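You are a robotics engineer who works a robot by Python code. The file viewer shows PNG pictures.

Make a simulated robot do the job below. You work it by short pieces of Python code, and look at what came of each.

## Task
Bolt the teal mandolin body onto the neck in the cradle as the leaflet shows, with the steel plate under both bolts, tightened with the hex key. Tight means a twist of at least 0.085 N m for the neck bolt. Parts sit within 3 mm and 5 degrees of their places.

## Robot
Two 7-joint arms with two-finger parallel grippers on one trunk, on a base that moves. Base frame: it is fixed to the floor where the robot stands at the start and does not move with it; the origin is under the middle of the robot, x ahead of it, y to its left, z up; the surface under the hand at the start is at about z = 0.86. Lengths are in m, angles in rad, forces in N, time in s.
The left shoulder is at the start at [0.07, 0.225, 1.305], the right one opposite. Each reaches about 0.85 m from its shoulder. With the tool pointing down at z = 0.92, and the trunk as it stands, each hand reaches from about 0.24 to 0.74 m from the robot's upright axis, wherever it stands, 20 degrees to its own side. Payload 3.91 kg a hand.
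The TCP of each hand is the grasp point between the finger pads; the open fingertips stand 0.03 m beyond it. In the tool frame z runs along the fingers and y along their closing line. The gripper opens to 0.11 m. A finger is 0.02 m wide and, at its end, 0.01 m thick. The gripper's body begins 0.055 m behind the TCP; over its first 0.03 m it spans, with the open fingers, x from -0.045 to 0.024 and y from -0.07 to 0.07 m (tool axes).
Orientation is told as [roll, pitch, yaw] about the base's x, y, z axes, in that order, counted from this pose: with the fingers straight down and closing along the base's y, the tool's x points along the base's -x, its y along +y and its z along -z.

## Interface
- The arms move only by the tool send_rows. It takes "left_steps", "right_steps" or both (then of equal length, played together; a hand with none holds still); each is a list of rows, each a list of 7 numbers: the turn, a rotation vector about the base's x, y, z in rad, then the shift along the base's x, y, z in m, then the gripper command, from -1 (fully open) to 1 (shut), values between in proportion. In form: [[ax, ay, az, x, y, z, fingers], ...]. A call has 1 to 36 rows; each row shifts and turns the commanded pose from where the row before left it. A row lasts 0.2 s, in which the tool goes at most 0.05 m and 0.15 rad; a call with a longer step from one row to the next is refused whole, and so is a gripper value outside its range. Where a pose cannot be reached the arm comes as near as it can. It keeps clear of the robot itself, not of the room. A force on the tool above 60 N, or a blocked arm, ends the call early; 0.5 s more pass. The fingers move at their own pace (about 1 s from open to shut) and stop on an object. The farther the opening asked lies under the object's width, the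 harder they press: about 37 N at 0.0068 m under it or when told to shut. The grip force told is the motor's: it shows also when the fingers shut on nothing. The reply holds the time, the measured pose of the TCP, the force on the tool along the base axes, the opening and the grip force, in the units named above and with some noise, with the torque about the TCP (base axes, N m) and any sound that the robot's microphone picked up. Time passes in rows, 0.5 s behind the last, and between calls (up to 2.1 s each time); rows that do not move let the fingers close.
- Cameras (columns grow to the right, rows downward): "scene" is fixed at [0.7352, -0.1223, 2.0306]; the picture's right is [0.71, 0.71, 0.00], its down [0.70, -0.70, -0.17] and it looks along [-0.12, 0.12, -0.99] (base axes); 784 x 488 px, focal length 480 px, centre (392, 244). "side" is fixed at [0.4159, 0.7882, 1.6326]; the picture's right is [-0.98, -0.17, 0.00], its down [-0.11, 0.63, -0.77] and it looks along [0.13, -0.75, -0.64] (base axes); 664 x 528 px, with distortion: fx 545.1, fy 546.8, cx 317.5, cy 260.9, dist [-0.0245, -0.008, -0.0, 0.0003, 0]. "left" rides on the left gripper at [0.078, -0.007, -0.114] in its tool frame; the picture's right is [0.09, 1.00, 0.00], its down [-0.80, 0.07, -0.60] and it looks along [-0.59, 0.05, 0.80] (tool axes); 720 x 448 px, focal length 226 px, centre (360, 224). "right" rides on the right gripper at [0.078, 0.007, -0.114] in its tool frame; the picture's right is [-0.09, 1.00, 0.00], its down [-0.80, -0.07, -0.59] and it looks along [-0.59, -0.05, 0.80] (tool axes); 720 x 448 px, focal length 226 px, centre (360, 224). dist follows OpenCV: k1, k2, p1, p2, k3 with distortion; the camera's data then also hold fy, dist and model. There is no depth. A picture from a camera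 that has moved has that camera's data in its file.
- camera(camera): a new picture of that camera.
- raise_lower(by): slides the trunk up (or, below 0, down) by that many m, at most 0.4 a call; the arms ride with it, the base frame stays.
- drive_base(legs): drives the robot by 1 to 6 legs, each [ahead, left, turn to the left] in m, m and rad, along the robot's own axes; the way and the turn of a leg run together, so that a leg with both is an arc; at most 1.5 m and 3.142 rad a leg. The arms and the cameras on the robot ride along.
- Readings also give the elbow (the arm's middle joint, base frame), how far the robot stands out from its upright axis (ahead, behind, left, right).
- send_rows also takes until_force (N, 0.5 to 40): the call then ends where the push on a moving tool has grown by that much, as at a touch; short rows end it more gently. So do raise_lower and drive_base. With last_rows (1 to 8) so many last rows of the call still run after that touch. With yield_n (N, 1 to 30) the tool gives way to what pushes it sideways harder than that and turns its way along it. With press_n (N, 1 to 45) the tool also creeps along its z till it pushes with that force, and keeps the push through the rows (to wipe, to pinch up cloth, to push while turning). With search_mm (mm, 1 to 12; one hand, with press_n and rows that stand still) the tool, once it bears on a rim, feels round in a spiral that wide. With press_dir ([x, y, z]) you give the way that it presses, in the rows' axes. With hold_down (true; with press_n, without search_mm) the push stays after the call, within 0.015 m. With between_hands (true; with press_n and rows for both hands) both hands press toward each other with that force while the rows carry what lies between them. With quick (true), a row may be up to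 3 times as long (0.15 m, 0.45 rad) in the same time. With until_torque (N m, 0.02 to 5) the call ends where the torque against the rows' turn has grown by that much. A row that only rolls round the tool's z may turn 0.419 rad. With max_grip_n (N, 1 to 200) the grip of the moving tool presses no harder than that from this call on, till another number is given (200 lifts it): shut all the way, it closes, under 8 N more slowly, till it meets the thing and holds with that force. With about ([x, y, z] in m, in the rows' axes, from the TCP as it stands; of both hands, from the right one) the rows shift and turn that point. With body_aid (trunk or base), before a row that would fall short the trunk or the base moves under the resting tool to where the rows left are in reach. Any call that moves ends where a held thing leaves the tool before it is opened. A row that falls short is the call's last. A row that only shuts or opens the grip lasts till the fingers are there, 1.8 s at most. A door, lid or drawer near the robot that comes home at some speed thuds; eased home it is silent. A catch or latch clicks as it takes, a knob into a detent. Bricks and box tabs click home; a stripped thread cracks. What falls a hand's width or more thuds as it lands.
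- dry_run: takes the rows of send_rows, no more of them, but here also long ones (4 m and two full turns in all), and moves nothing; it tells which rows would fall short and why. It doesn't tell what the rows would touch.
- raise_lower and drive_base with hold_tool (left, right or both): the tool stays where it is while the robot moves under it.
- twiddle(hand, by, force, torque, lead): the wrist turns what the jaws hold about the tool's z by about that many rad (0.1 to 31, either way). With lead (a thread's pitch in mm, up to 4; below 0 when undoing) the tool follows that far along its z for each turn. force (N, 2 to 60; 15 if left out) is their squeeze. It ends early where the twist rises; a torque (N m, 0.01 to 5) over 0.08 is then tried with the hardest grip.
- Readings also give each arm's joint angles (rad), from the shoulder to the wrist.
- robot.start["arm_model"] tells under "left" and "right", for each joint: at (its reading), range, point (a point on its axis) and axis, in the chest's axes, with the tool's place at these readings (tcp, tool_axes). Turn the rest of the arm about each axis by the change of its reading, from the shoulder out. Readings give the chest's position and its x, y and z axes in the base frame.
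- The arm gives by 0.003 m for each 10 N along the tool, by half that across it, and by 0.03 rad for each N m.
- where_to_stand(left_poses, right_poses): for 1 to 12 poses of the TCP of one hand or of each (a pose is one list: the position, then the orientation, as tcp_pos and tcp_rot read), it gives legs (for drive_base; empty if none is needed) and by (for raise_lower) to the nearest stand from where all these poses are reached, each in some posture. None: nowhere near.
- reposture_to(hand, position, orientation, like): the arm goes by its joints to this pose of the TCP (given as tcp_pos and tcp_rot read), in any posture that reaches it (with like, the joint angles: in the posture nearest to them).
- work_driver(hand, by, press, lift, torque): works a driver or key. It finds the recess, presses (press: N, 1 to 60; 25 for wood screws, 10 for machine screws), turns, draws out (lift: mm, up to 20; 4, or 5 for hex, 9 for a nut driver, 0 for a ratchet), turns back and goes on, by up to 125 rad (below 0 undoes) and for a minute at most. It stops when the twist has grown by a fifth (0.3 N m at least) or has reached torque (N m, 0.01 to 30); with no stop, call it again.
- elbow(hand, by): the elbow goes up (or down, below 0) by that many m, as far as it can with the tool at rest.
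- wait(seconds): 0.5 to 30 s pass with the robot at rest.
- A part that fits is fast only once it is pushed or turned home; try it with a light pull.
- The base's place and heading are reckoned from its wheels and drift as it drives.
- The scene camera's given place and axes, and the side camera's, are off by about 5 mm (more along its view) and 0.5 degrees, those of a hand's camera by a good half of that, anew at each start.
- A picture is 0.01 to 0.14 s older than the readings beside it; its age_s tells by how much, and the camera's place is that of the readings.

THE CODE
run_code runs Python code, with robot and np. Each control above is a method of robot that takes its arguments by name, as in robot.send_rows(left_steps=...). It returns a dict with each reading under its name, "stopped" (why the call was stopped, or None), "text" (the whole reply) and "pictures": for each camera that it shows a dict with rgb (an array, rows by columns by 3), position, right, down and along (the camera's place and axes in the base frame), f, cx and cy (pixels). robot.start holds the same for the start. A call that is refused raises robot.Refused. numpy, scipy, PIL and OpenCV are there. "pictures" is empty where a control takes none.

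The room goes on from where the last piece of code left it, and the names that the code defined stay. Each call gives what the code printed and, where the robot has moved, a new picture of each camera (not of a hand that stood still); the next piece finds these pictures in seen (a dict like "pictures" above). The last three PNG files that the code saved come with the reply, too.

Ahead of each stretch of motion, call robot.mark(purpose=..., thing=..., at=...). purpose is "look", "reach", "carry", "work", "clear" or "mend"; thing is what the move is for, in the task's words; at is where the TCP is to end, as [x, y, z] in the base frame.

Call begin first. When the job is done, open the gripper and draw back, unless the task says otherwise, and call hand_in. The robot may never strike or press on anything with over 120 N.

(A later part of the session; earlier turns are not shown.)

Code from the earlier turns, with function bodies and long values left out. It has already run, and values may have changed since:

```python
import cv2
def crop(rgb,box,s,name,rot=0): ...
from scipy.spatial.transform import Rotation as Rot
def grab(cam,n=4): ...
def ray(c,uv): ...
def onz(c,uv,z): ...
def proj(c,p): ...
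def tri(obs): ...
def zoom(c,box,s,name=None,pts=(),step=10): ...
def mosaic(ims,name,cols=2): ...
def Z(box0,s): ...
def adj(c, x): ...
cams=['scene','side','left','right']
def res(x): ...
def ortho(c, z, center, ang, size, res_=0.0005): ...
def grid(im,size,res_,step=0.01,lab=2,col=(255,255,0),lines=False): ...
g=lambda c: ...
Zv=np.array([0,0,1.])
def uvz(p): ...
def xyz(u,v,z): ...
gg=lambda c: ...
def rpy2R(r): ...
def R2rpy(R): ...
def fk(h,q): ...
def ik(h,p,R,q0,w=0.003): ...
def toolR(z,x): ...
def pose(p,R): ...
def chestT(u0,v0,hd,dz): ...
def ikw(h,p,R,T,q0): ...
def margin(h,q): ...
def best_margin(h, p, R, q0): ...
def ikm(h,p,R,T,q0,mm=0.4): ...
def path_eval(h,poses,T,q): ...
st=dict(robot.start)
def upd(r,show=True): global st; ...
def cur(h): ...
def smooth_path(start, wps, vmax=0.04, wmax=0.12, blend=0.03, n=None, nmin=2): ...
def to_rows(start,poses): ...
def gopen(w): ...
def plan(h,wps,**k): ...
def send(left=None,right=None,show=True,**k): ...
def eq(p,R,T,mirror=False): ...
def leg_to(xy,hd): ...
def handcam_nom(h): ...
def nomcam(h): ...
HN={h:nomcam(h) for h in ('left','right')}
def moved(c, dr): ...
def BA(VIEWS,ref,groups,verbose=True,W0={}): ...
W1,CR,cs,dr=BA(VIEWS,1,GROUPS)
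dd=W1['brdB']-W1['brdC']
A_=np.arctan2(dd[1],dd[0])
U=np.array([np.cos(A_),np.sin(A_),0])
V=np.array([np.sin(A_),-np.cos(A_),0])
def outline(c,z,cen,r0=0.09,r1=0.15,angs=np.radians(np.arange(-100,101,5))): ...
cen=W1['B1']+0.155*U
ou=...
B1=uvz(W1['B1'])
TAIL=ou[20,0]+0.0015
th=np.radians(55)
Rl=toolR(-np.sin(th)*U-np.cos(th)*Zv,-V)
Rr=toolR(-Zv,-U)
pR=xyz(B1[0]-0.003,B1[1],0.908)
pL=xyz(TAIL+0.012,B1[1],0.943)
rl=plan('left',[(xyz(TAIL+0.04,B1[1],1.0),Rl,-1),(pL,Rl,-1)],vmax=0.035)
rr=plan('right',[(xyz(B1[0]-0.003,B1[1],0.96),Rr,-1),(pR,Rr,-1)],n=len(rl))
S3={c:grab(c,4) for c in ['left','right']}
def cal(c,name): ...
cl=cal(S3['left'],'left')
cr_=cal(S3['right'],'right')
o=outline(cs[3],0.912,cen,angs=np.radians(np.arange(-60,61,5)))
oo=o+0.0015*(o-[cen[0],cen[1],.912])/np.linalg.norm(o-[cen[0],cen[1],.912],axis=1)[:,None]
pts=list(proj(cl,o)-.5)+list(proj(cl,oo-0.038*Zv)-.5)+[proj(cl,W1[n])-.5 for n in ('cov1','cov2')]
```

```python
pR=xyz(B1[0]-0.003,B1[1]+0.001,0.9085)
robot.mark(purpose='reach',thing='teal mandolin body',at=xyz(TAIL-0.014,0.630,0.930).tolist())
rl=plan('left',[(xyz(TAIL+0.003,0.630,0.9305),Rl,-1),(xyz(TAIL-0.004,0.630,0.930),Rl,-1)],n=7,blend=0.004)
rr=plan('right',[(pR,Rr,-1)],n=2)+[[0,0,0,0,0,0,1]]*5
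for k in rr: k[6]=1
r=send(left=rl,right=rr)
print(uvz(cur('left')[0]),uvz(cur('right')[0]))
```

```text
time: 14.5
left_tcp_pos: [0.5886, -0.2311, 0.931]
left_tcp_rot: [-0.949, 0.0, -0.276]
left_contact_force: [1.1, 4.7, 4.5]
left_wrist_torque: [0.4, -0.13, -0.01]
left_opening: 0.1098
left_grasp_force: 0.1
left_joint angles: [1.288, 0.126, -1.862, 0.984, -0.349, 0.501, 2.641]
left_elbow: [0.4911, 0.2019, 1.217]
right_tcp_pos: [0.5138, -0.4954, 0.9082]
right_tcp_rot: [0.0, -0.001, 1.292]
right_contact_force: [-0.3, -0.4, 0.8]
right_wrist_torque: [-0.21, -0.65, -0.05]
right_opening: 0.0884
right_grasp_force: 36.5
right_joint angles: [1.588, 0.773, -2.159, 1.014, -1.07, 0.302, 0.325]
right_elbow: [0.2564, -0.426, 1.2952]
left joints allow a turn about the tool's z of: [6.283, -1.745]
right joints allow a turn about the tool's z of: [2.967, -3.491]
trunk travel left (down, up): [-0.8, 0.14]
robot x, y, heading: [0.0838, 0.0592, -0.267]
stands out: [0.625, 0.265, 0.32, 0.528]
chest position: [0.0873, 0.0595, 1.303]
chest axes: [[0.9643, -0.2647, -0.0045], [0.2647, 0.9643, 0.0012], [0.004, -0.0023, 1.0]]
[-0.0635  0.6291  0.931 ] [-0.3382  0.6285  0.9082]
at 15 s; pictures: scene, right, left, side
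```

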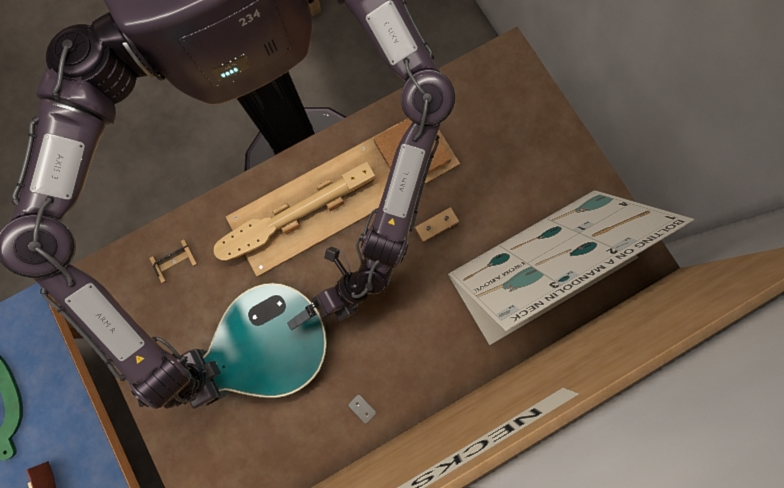

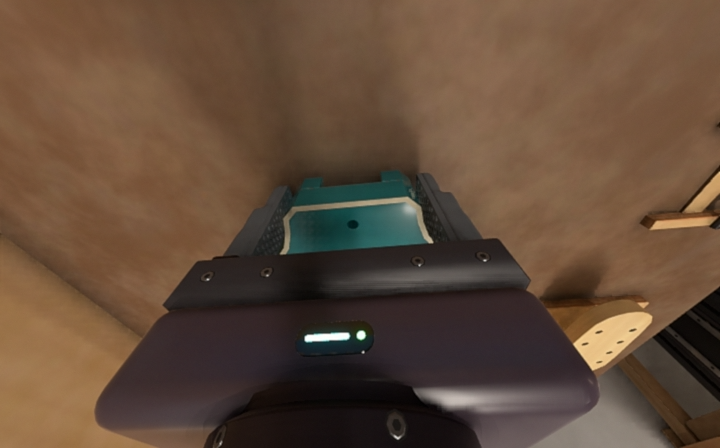

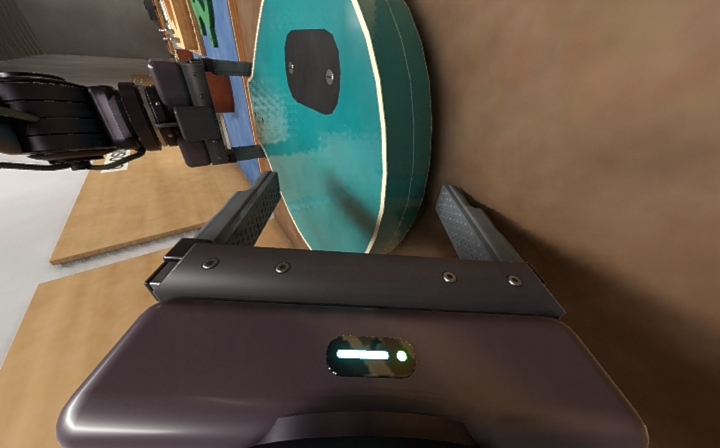

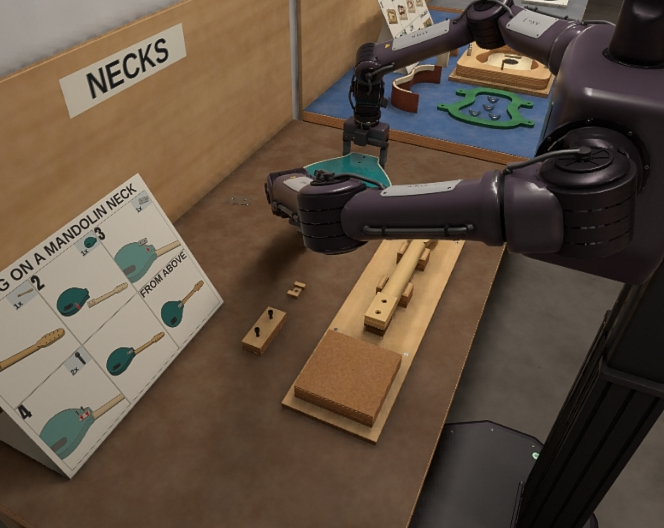

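```python
def row(d,g,w=(0,0,0)): return [float(x) for x in np.r_[w,d,g]]
rl=[row(0.0014*Zv,-1),row(-0.004*U,-1),row(-0.004*U,-1),row(-0.003*U,-1),row(-0.001*U,-1),row(0*U,-1),row(0*U,-1)]
r=send(left=rl)
print(uvz(cur('left')[0]),uvz(cur('right')[0]))
S4={c:grab(c,3) for c in ['left']}
zoom(gg(S4['left']),(340,120,520,260),6,'a.png')
```

```text
time: 16.0
left_tcp_pos: [0.5859, -0.2422, 0.9295]
left_tcp_rot: [-0.95, -0.003, -0.276]
left_contact_force: [1.4, 3.4, 4.6]
left_mean force: [1.59, 3.98, 4.4]
left_wrist_torque: [0.33, -0.1, 0.0]
left_opening: 0.1095
left_grasp_force: 0.1
left_joint angles: [1.281, 0.089, -1.855, 0.946, -0.353, 0.503, 2.639]
left_elbow: [0.4865, 0.1915, 1.2145]
right_tcp_pos: [0.5135, -0.4958, 0.9081]
right_tcp_rot: [0.0, 0.0, 1.296]
right_contact_force: [-1.1, -3.2, 2.0]
right_mean force: [-1.39, -2.95, 1.05]
right_wrist_torque: [0.31, 0.72, 0.09]
right_opening: 0.0881
right_grasp_force: 34.7
right_joint angles: [1.59, 0.775, -2.159, 1.016, -1.068, 0.298, 0.325]
right_elbow: [0.2564, -0.426, 1.2952]
left joints allow a turn about the tool's z of: [6.283, -1.745]
trunk travel left (down, up): [-0.8, 0.14]
robot x, y, heading: [0.0838, 0.0591, -0.267]
stands out: [0.624, 0.265, 0.309, 0.528]
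chest position: [0.0872, 0.0592, 1.303]
chest axes: [[0.9643, -0.2647, -0.0045], [0.2647, 0.9643, 0.0014], [0.004, -0.0025, 1.0]]
[-0.075   0.6295  0.9295] [-0.3387  0.6283  0.9081]
at 16 s; pictures: scene, left, side, a.png
```

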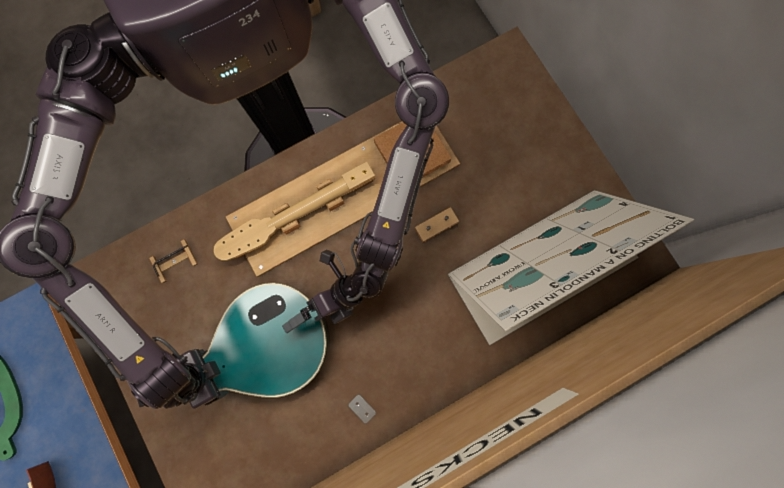

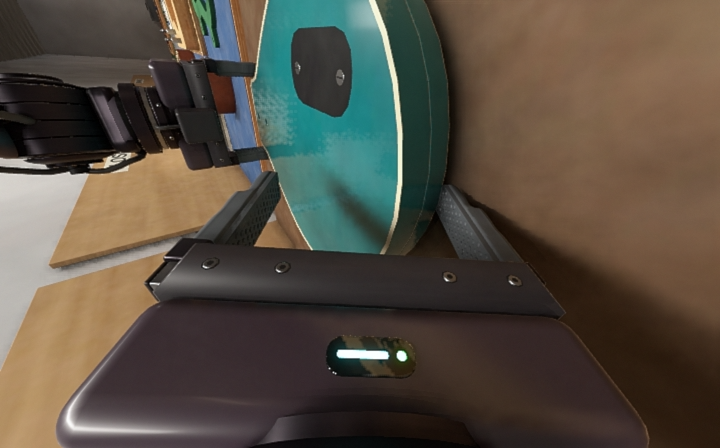

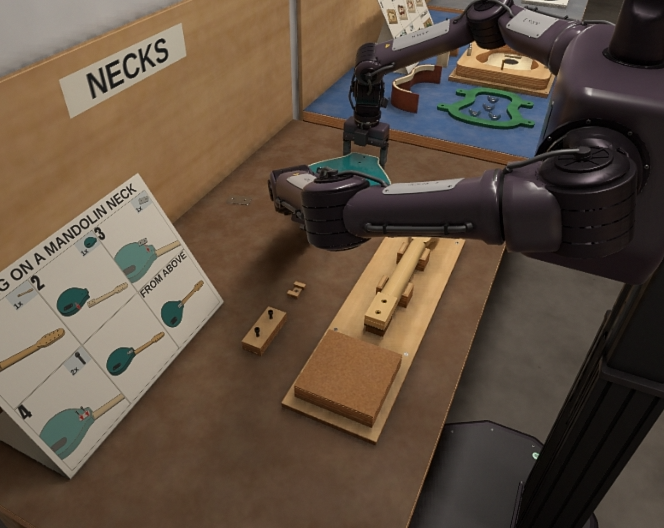

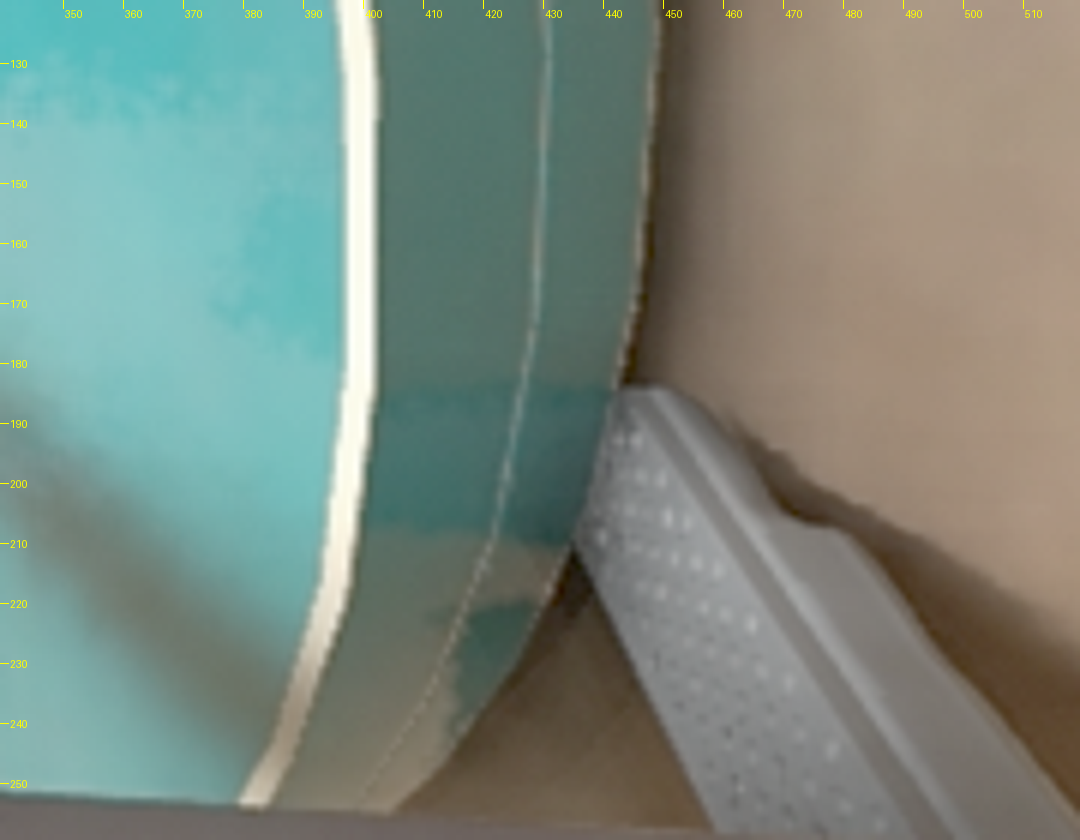

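```python
def tool_from_cam(c,h):
    M=np.stack([c['right'],c['down'],c['along']],1); n=HN[h]; Mn=np.stack([n['right'],n['down'],n['along']],1)
    R=Rot.from_matrix(M@Mn.T).as_matrix(); return c['position']-R@n['position'],R
for S in (S3,S4):
    p,R=tool_from_cam(S['left'],'left'); print(uvz(p),R2rpy(R),'inner',uvz(p+R@[0,.0554,.03]),'outer',uvz(p+R@[0,.0654,.03]))
p,R=cur('left'); print('tcp inner',uvz(p+R@[0,.0554,.03]),'outer',uvz(p+R@[0,.0654,.03]))
cl=cal(S4['left'],'left')
pts=list(proj(cl,o)-.5)+list(proj(cl,oo-0.037*Zv)-.5)+[proj(cl,W1[n])-.5 for n in ('cov1','cov2')]
zoom(gg(S4['left']),(280,0,520,260),5,'a.png',pts=pts)
for i in range(3):
    r=upd(robot.wait(seconds=0.5),False); print(st['left_mean force'],st['left_wrist_torque'],st['right_mean force'],st['right_wrist_torque'],st['right_opening'])
```

```text
[-0.0503  0.6296  0.942 ] [-0.9597  0.0018 -0.2694] inner [-0.043   0.6295  0.8794] outer [-0.0373  0.6294  0.8712]
[-0.077   0.6288  0.9295] [-0.9481 -0.0016 -0.2758] inner [-0.069   0.6289  0.867 ] outer [-0.0632  0.6289  0.8589]
tcp inner [-0.0671  0.6297  0.867 ] outer [-0.0613  0.6298  0.8589]
[1.7, 4.4, 4.83] [0.3, -0.08, 0.03] [-1.28, -2.62, 1.39] [-0.26, -0.58, 0.03] 0.0877
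[1.2, 4.13, 4.58] [0.4, -0.09, 0.0] [-0.96, -2.57, 0.89] [0.3, 0.58, 0.05] 0.0876
[1.2, 4.34, 4.77] [0.45, -0.06, 0.01] [-1.47, -2.95, 1.19] [-0.33, -0.42, -0.08] 0.0876
at 18 s; pictures: scene, side, a.png
```

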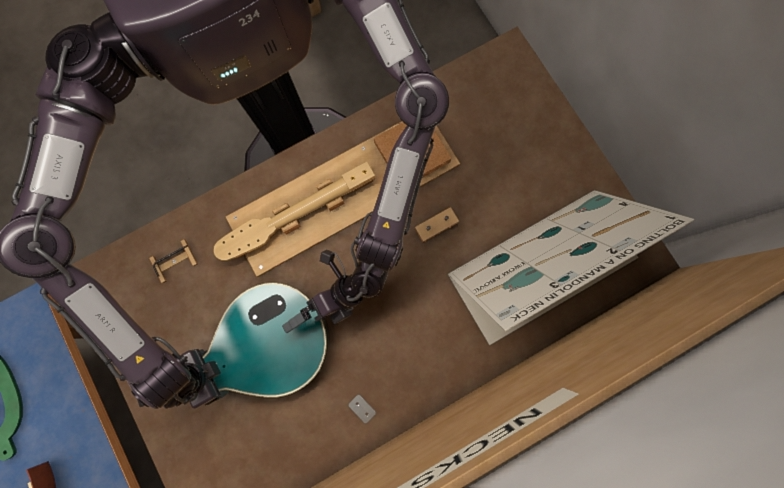

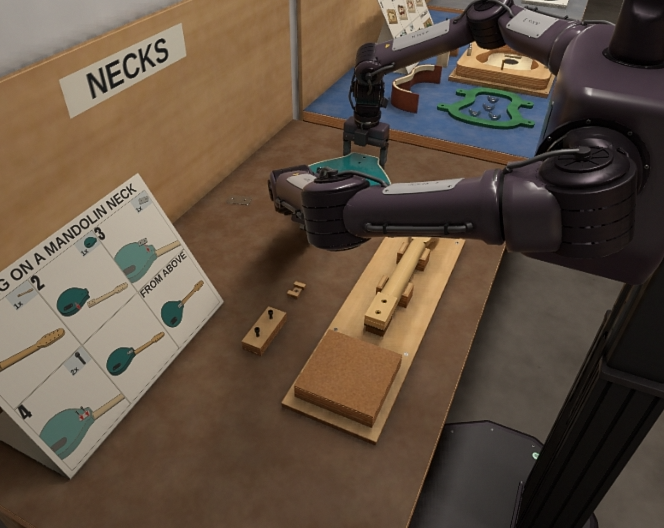

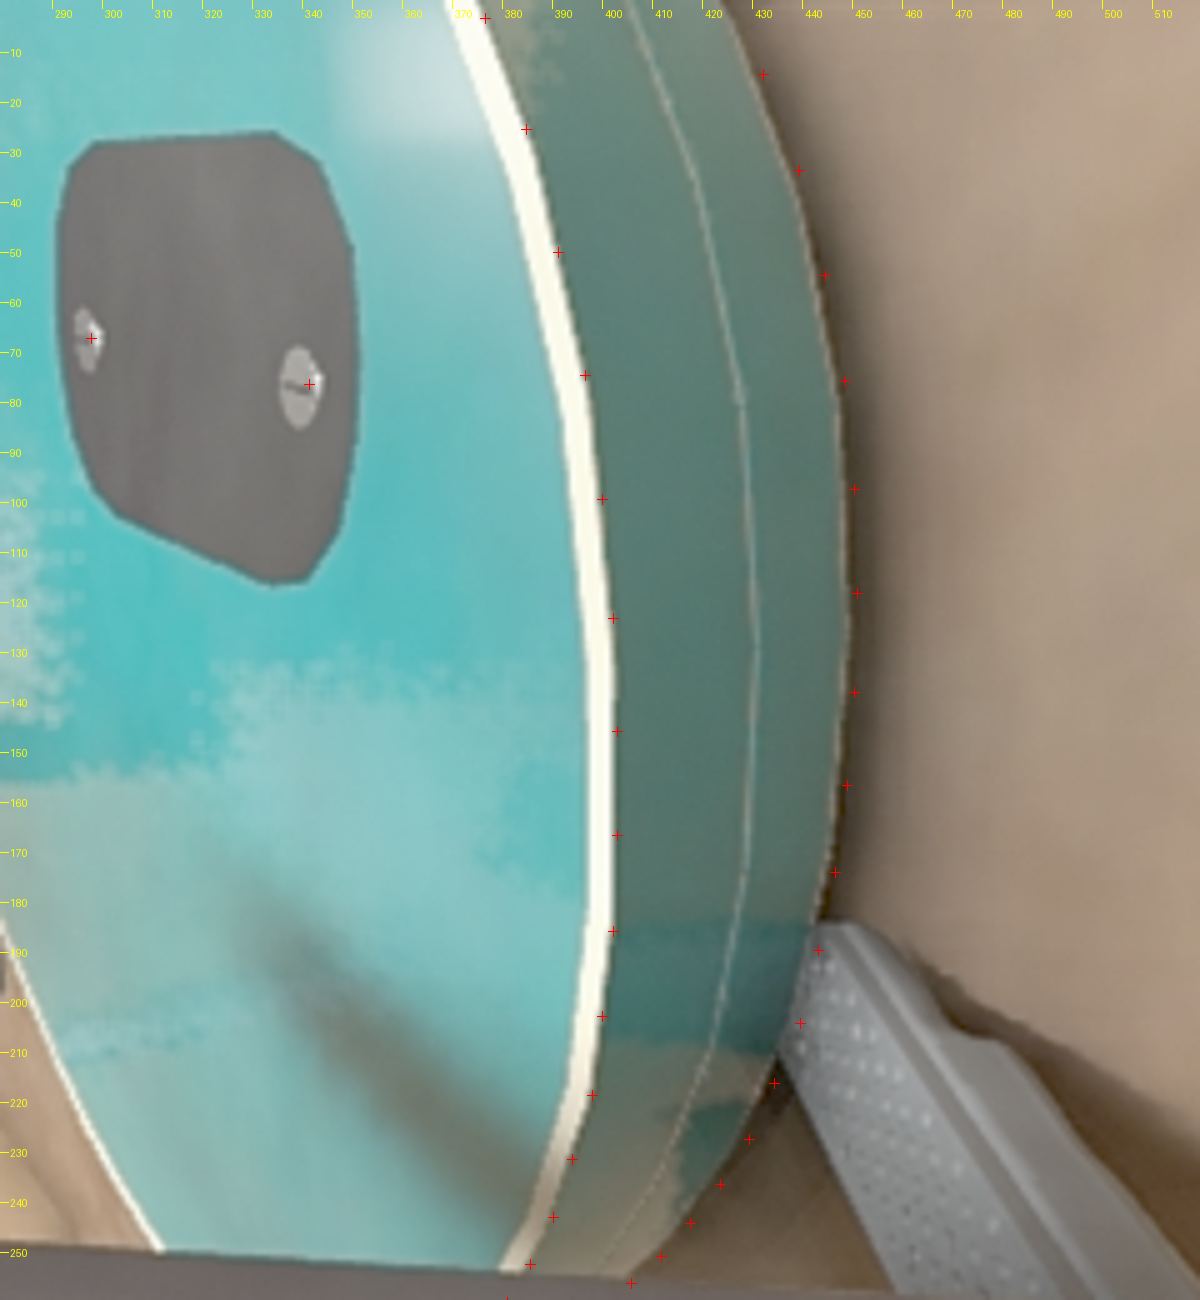

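```python
def blob(c,uv,rad=7,dark=True,ch=None):
    im=c['rgb'].astype(float); im=im.mean(2) if ch is None else im[...,ch]
    u,v=uv
    for it in range(3):
        x0,y0=int(round(u-.5))-rad-2,int(round(v-.5))-rad-2; n=2*rad+5
        w=im[y0:y0+n,x0:x0+n]; gx,gy=np.meshgrid(np.arange(n)+x0+.5,np.arange(n)+y0+.5); rr_=np.hypot(gx-u,gy-v)
        ring=(rr_>rad-0.5)&(rr_<rad+1.5); A=np.c_[gx[ring]-u,gy[ring]-v,np.ones(ring.sum())]; k=np.linalg.lstsq(A,w[ring],rcond=None)[0]
        d=(k[0]*(gx-u)+k[1]*(gy-v)+k[2]-w)*(1 if dark else -1); d[rr_>rad]=0
        m=np.percentile(d[d>0.3*d.max()],50); ww=np.clip((d-0.25*m)/(0.5*m),0,1)
        u,v=(ww*gx).sum()/ww.sum(),(ww*gy).sum()/ww.sum()
    return np.array([u,v,np.sqrt(ww.sum()/np.pi)])
print('before',blob(S3['right'],(352.7,224.6),9))
print('now',blob(grab('right',2),(352.7,224.6),9))
rl=[row(0.0015*Zv-0.001*U,-1),row(0.0005*Zv-0.002*U,-1),row(-0.002*U,-1),row(0*U,-1),row(0*U,-1)]
r=send(left=rl)
print(uvz(cur('left')[0]),uvz(cur('right')[0]))
S4={c:grab(c,2) for c in ['left','right']}
print('now',blob(S4['right'],(352.7,224.6),9))
p,R=tool_from_cam(S4['left'],'left'); print(uvz(p),R2rpy(R),'inner',uvz(p+R@[0,.0554,.03]),'outer',uvz(p+R@[0,.0654,.03]))
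zoom(gg(S4['left']),(340,120,520,260),6,'a.png')
```

```text
before [352.8946 224.6637   4.9396]
now [353.3608 226.4214   4.905 ]
time: 18.8
left_tcp_pos: [0.5835, -0.2469, 0.9313]
left_tcp_rot: [-0.95, 0.002, -0.273]
left_contact_force: [1.2, 5.3, -2.1]
left_mean force: [1.24, 5.82, -1.95]
left_wrist_torque: [0.24, -0.09, 0.01]
left_opening: 0.1102
left_grasp_force: 0.1
left_joint angles: [1.279, 0.077, -1.85, 0.937, -0.358, 0.497, 2.642]
left_elbow: [0.4866, 0.1877, 1.213]
right_tcp_pos: [0.5153, -0.4979, 0.9085]
right_tcp_rot: [0.002, 0.002, 1.298]
right_contact_force: [-2.2, -2.1, 0.5]
right_mean force: [-1.69, -3.64, 1.04]
right_wrist_torque: [-0.28, -0.31, 0.12]
right_opening: 0.0875
right_grasp_force: 32.0
right_joint angles: [1.592, 0.775, -2.161, 1.018, -1.07, 0.297, 0.323]
right_elbow: [0.2564, -0.426, 1.2952]
left joints allow a turn about the tool's z of: [6.283, -1.571]
trunk travel left (down, up): [-0.8, 0.14]
robot x, y, heading: [0.0838, 0.0591, -0.267]
stands out: [0.625, 0.265, 0.304, 0.528]
chest position: [0.0881, 0.0569, 1.3036]
chest axes: [[0.9644, -0.2645, -0.0051], [0.2646, 0.9644, 0.0016], [0.0045, -0.0029, 1.0]]
[-0.0801  0.6285  0.9313] [-0.3402  0.6306  0.9085]
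now [353.4326 226.6982   4.9267]
[-0.0797  0.6294  0.9291] [-0.949   0.0027 -0.2724] inner [-0.0718  0.6292  0.8666] outer [-0.066   0.6292  0.8584]
at 19 s; pictures: scene, left, side, a.png
```

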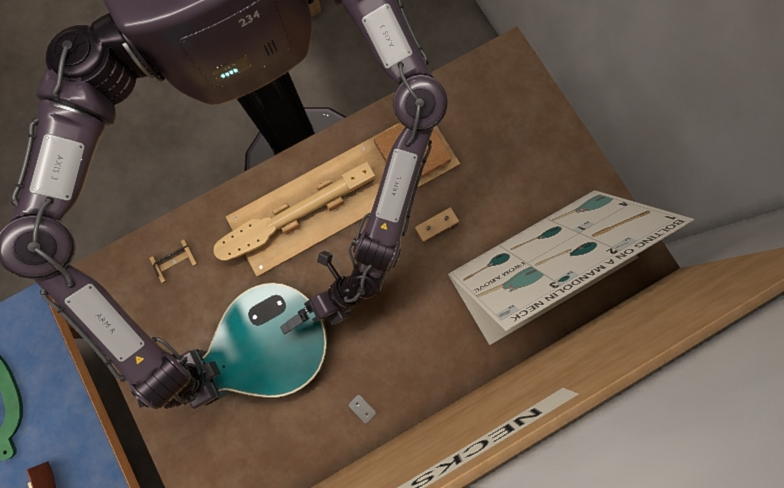

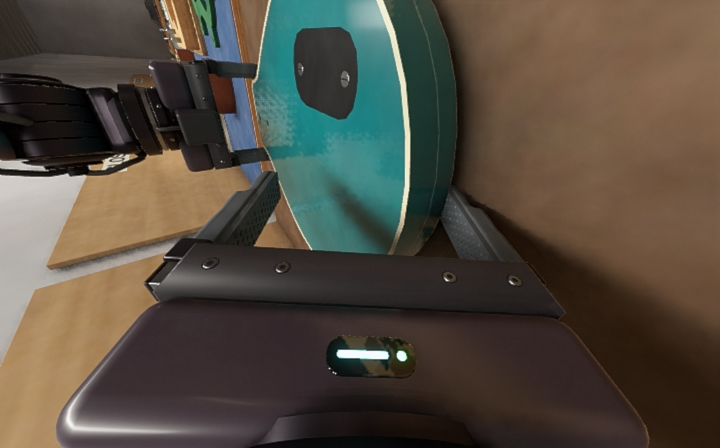

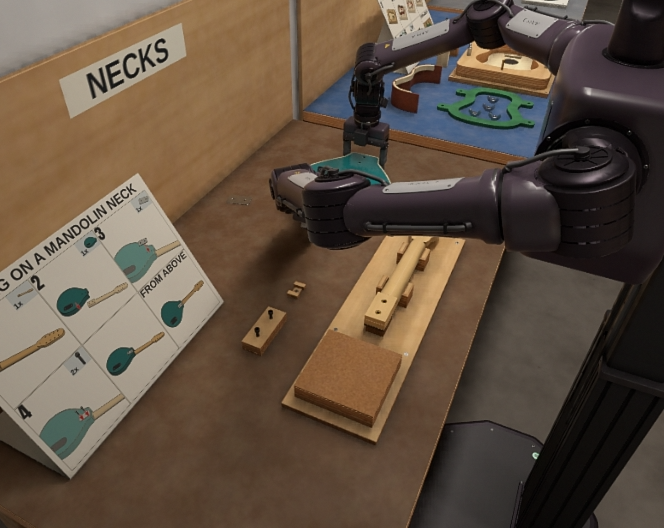

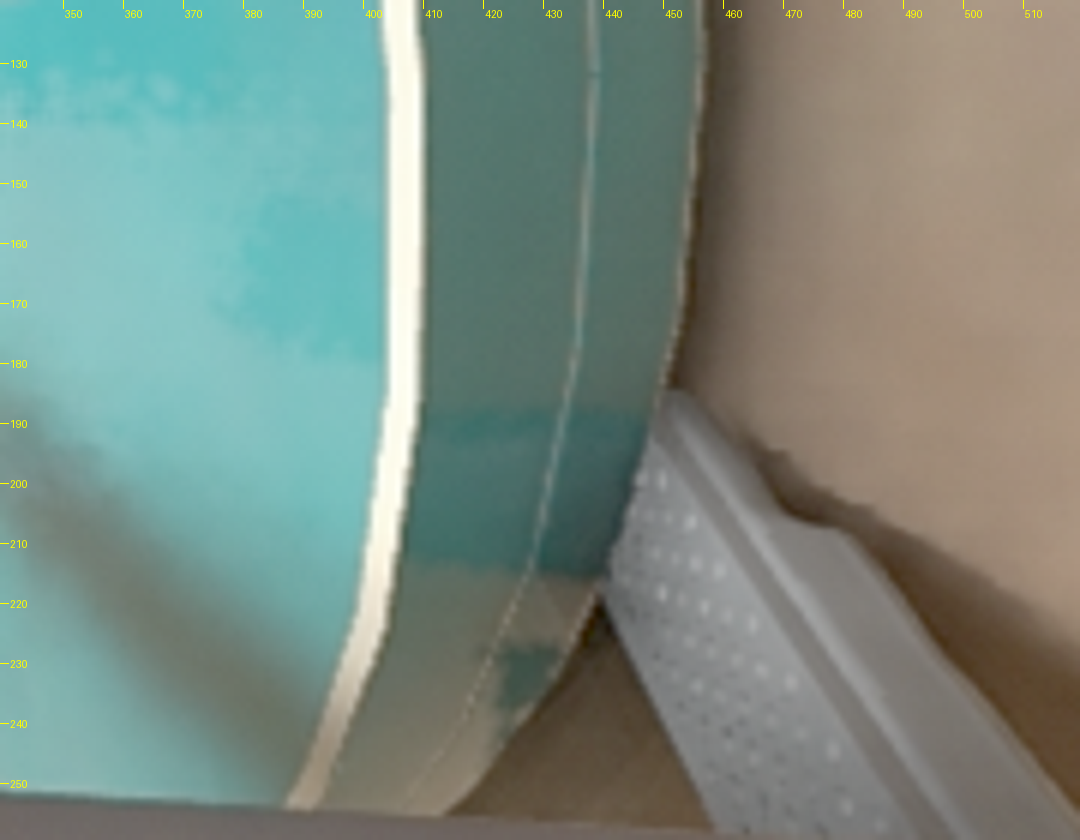

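```python
robot.mark(purpose='carry',thing='teal mandolin body',at=xyz(0.156,0.389,0.935).tolist())
dz=[0.002,0.004,0.006,0.006,0.003,0,0]
r=send(left=[row(z*Zv,-1) for z in dz],right=[row(z*Zv,1) for z in dz])
print(uvz(cur('left')[0]),uvz(cur('right')[0]))
S4={c:grab(c,2) for c in ['left','right']}
print('now',blob(S4['right'],(352.7,226),9))
zoom(gg(S4['left']),(340,120,520,260),6,'a.png')
```

```text
time: 20.2
left_tcp_pos: [0.5828, -0.2489, 0.9485]
left_tcp_rot: [-0.95, 0.004, -0.273]
left_contact_force: [2.2, 5.3, -5.6]
left_mean force: [2.13, 5.05, -5.3]
left_wrist_torque: [0.17, -0.08, 0.05]
left_opening: 0.1102
left_grasp_force: 0.1
left_joint angles: [1.309, 0.106, -1.826, 1.0, -0.386, 0.476, 2.655]
left_elbow: [0.4917, 0.1989, 1.2199]
right_tcp_pos: [0.515, -0.4986, 0.9265]
right_tcp_rot: [0.001, 0.006, 1.299]
right_contact_force: [-1.1, -4.2, -4.1]
right_mean force: [-1.72, -4.73, -4.21]
right_wrist_torque: [-0.04, 0.06, 0.12]
right_opening: 0.0871
right_grasp_force: 32.2
right_joint angles: [1.637, 0.794, -2.154, 1.052, -1.114, 0.29, 0.318]
right_elbow: [0.2519, -0.4258, 1.3068]
left joints allow a turn about the tool's z of: [6.283, -1.571]
right joints allow a turn about the tool's z of: [2.967, -3.491]
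trunk travel left (down, up): [-0.8, 0.14]
robot x, y, heading: [0.0838, 0.0591, -0.267]
stands out: [0.625, 0.265, 0.311, 0.529]
chest position: [0.0888, 0.0572, 1.3043]
chest axes: [[0.9643, -0.2646, -0.0063], [0.2647, 0.9643, 0.0025], [0.0054, -0.004, 1.0]]
[-0.0823  0.6284  0.9485] [-0.341   0.6305  0.9265]
now [353.4648 226.667    4.9936]
at 20 s; pictures: scene, right, left, side, a.png
```

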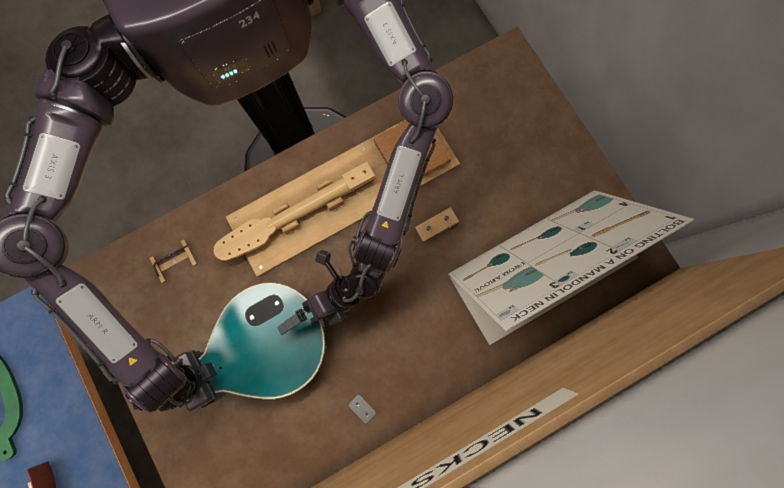

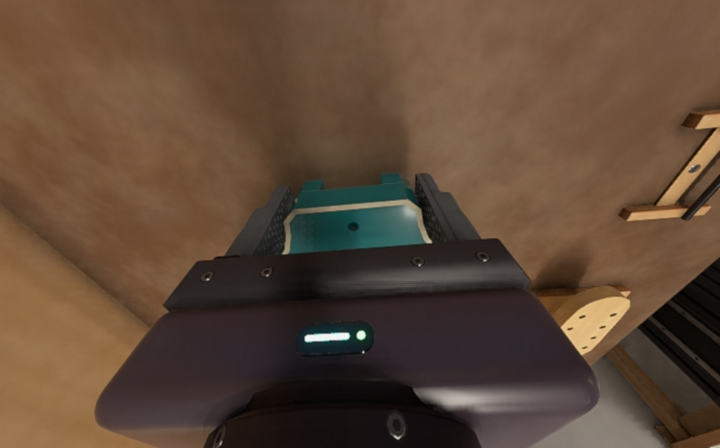

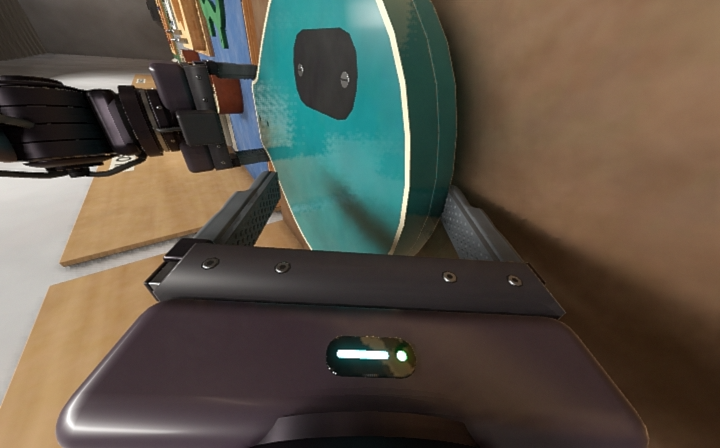

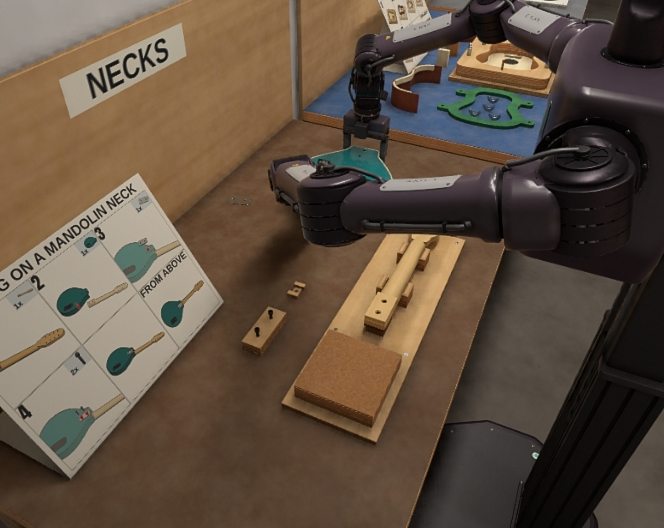

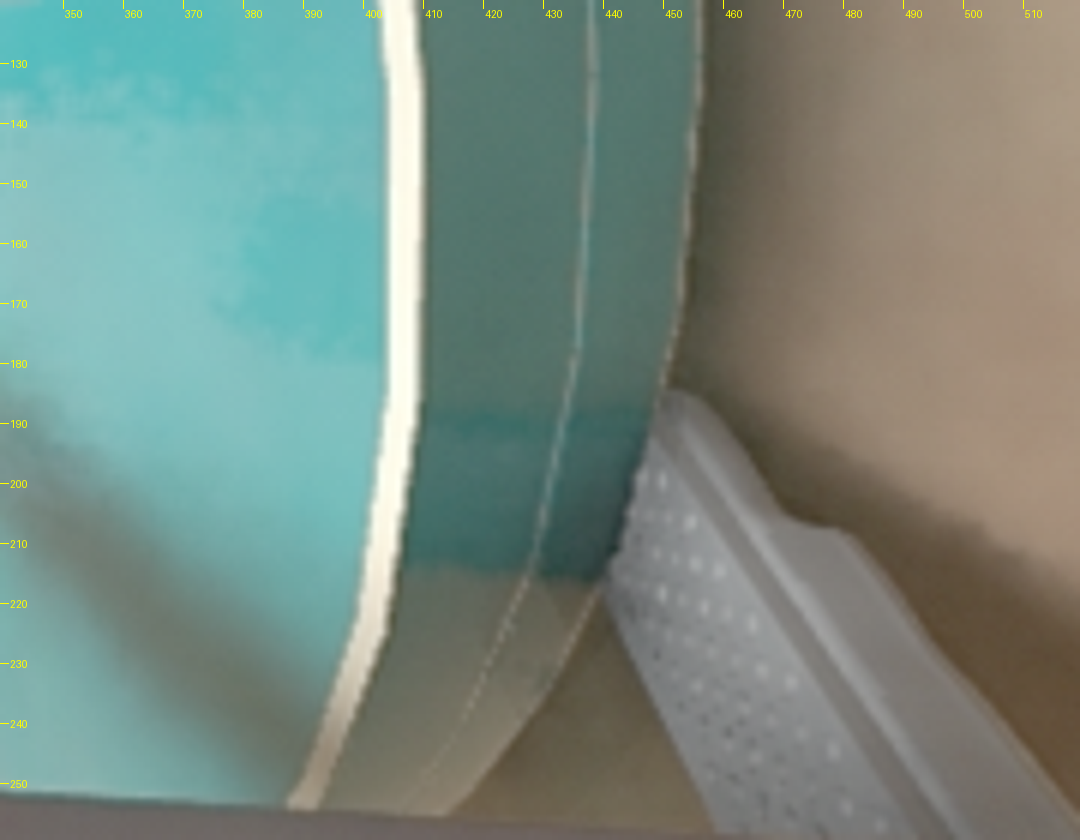

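```python
N1=uvz(W1['N1'])
def path_deltas(pts,n,blend=0.04,ra=0.2):
    pts=np.array(pts); L=np.linalg.norm(np.diff(pts,axis=0),axis=1); s=np.r_[0,np.cumsum(L)]; T=s[-1]
    t=np.linspace(0,1,n+1); v=1/(1-ra)
    e=np.where(t<ra,v*t*t/(2*ra),np.where(t>1-ra,1-v*(1-t)**2/(2*ra),v*(t-ra/2)))*T
    out=[]
    for x in e:
        b=max(0,min(blend,x,T-x)); xs=np.clip(x+np.linspace(-b,b,15),0,T)
        out.append([np.interp(xs,s,pts[:,k]).mean() for k in range(3)])
    return np.diff(np.array(out),axis=0)
p0=cur('right')[0]
tgt=xyz(N1[0]-0.0055+0.003,N1[1],0.962)
D=path_deltas([p0,p0+0.055*Zv+0.01*U,tgt+0.02*Zv-0.01*U+0.005*V,tgt],34,blend=0.03)
D=np.r_[D,np.zeros((2,3))]
print(np.linalg.norm(D,axis=1).max())
rl=[row(d,-1) for d in D]; rr=[row(d,1) for d in D]
t=robot.dry_run(left_steps=rl,right_steps=rr)['text']; print(t)
if t.startswith('every row'):
    r=send(left=rl,right=rr)
    print(uvz(cur('left')[0]),uvz(cur('right')[0]))
```

```text
0.022478993392043786
every row is in reach
time: 27.5
left_tcp_pos: [0.4846, 0.2989, 0.9881]
left_tcp_rot: [-0.957, 0.003, -0.273]
left_contact_force: [1.5, 4.0, -5.6]
left_mean force: [1.14, 3.78, -5.51]
left_wrist_torque: [0.09, -0.05, 0.01]
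left_opening: 0.1102
left_grasp_force: 0.1
left_joint angles: [1.363, 1.67, -1.834, 1.838, -0.944, 0.843, 1.772]
left_elbow: [0.2788, 0.5527, 1.3051]
right_tcp_pos: [0.4172, 0.0493, 0.9641]
right_tcp_rot: [0.0, 0.01, 1.296]
right_contact_force: [-0.7, -3.4, -4.4]
right_mean force: [-1.03, -4.03, -5.06]
right_wrist_torque: [-0.17, 0.03, 0.04]
right_opening: 0.0868
right_grasp_force: 30.1
right_joint angles: [1.696, -0.061, -1.925, 1.792, -1.199, 0.044, 1.847]
right_elbow: [0.3876, -0.2183, 1.3384]
left joints allow a turn about the tool's z of: [4.712, -1.222]
right joints allow a turn about the tool's z of: [1.222, -3.142]
trunk travel left (down, up): [-0.8, 0.14]
robot x, y, heading: [0.0838, 0.0591, -0.267]
stands out: [0.435, 0.265, 0.586, 0.28]
chest position: [0.0873, 0.0643, 1.3037]
chest axes: [[0.9643, -0.2647, -0.0037], [0.2647, 0.9643, -0.0029], [0.0043, 0.0018, 1.0]]
[0.4187 0.3859 0.9881] [0.1601 0.3884 0.9641]
at 28 s; pictures: scene, right, left, side
```

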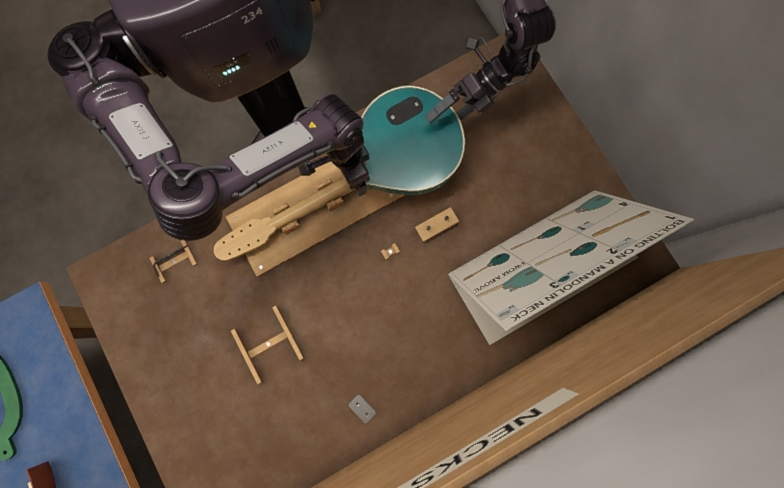

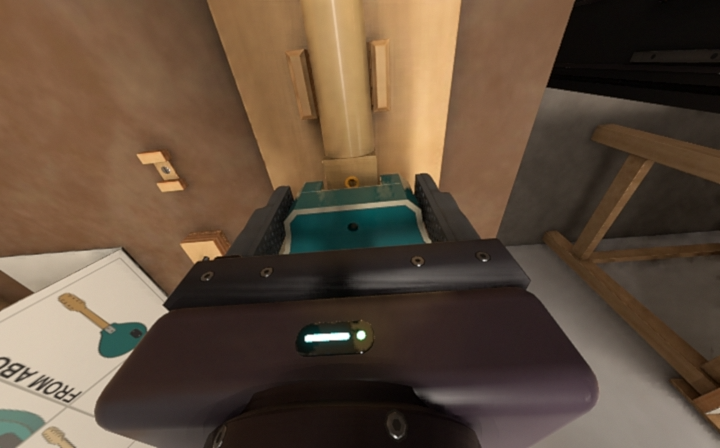

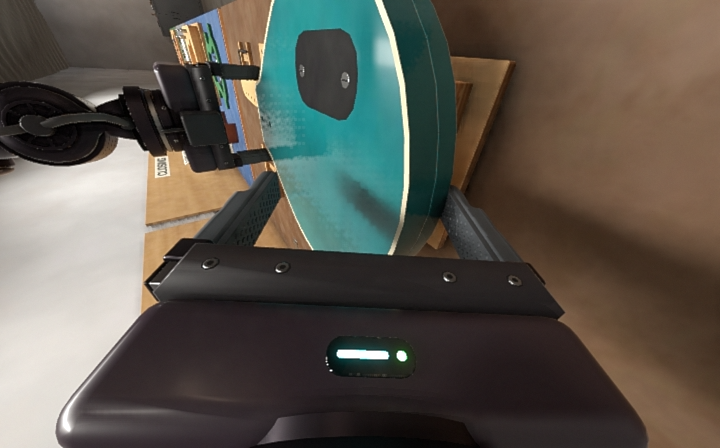

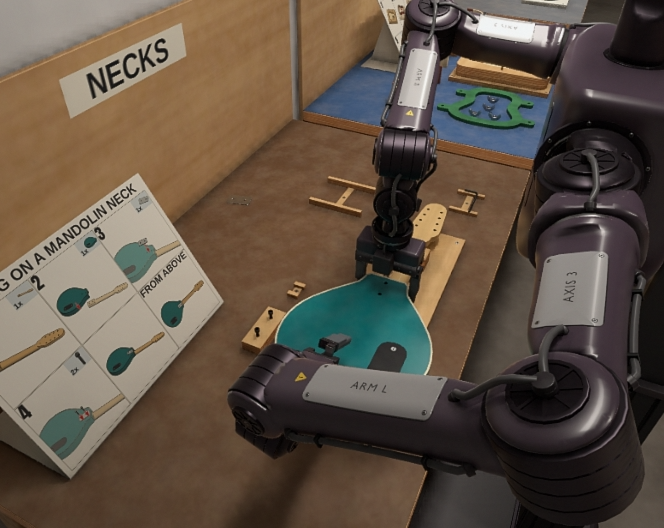

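```python
S5={c:grab(c,5) for c in cams}
cr_=cal(S5['right'],'right'); csd=cal(S5['side'],'side'); csc=cal(S5['scene'],'scene')
zoom(gg(S5['right']),(280,140,430,250),10,'a.png',pts=[proj(cr_,W1[n])-.5 for n in ('N1','heelA','heelD')])
mosaic([zoom(S5['side'],(345,260,435,370),8),zoom(S5['scene'],(355,80,475,200),7)],'b.png')
```

```text
at 28 s; pictures: a.png, b.png
```

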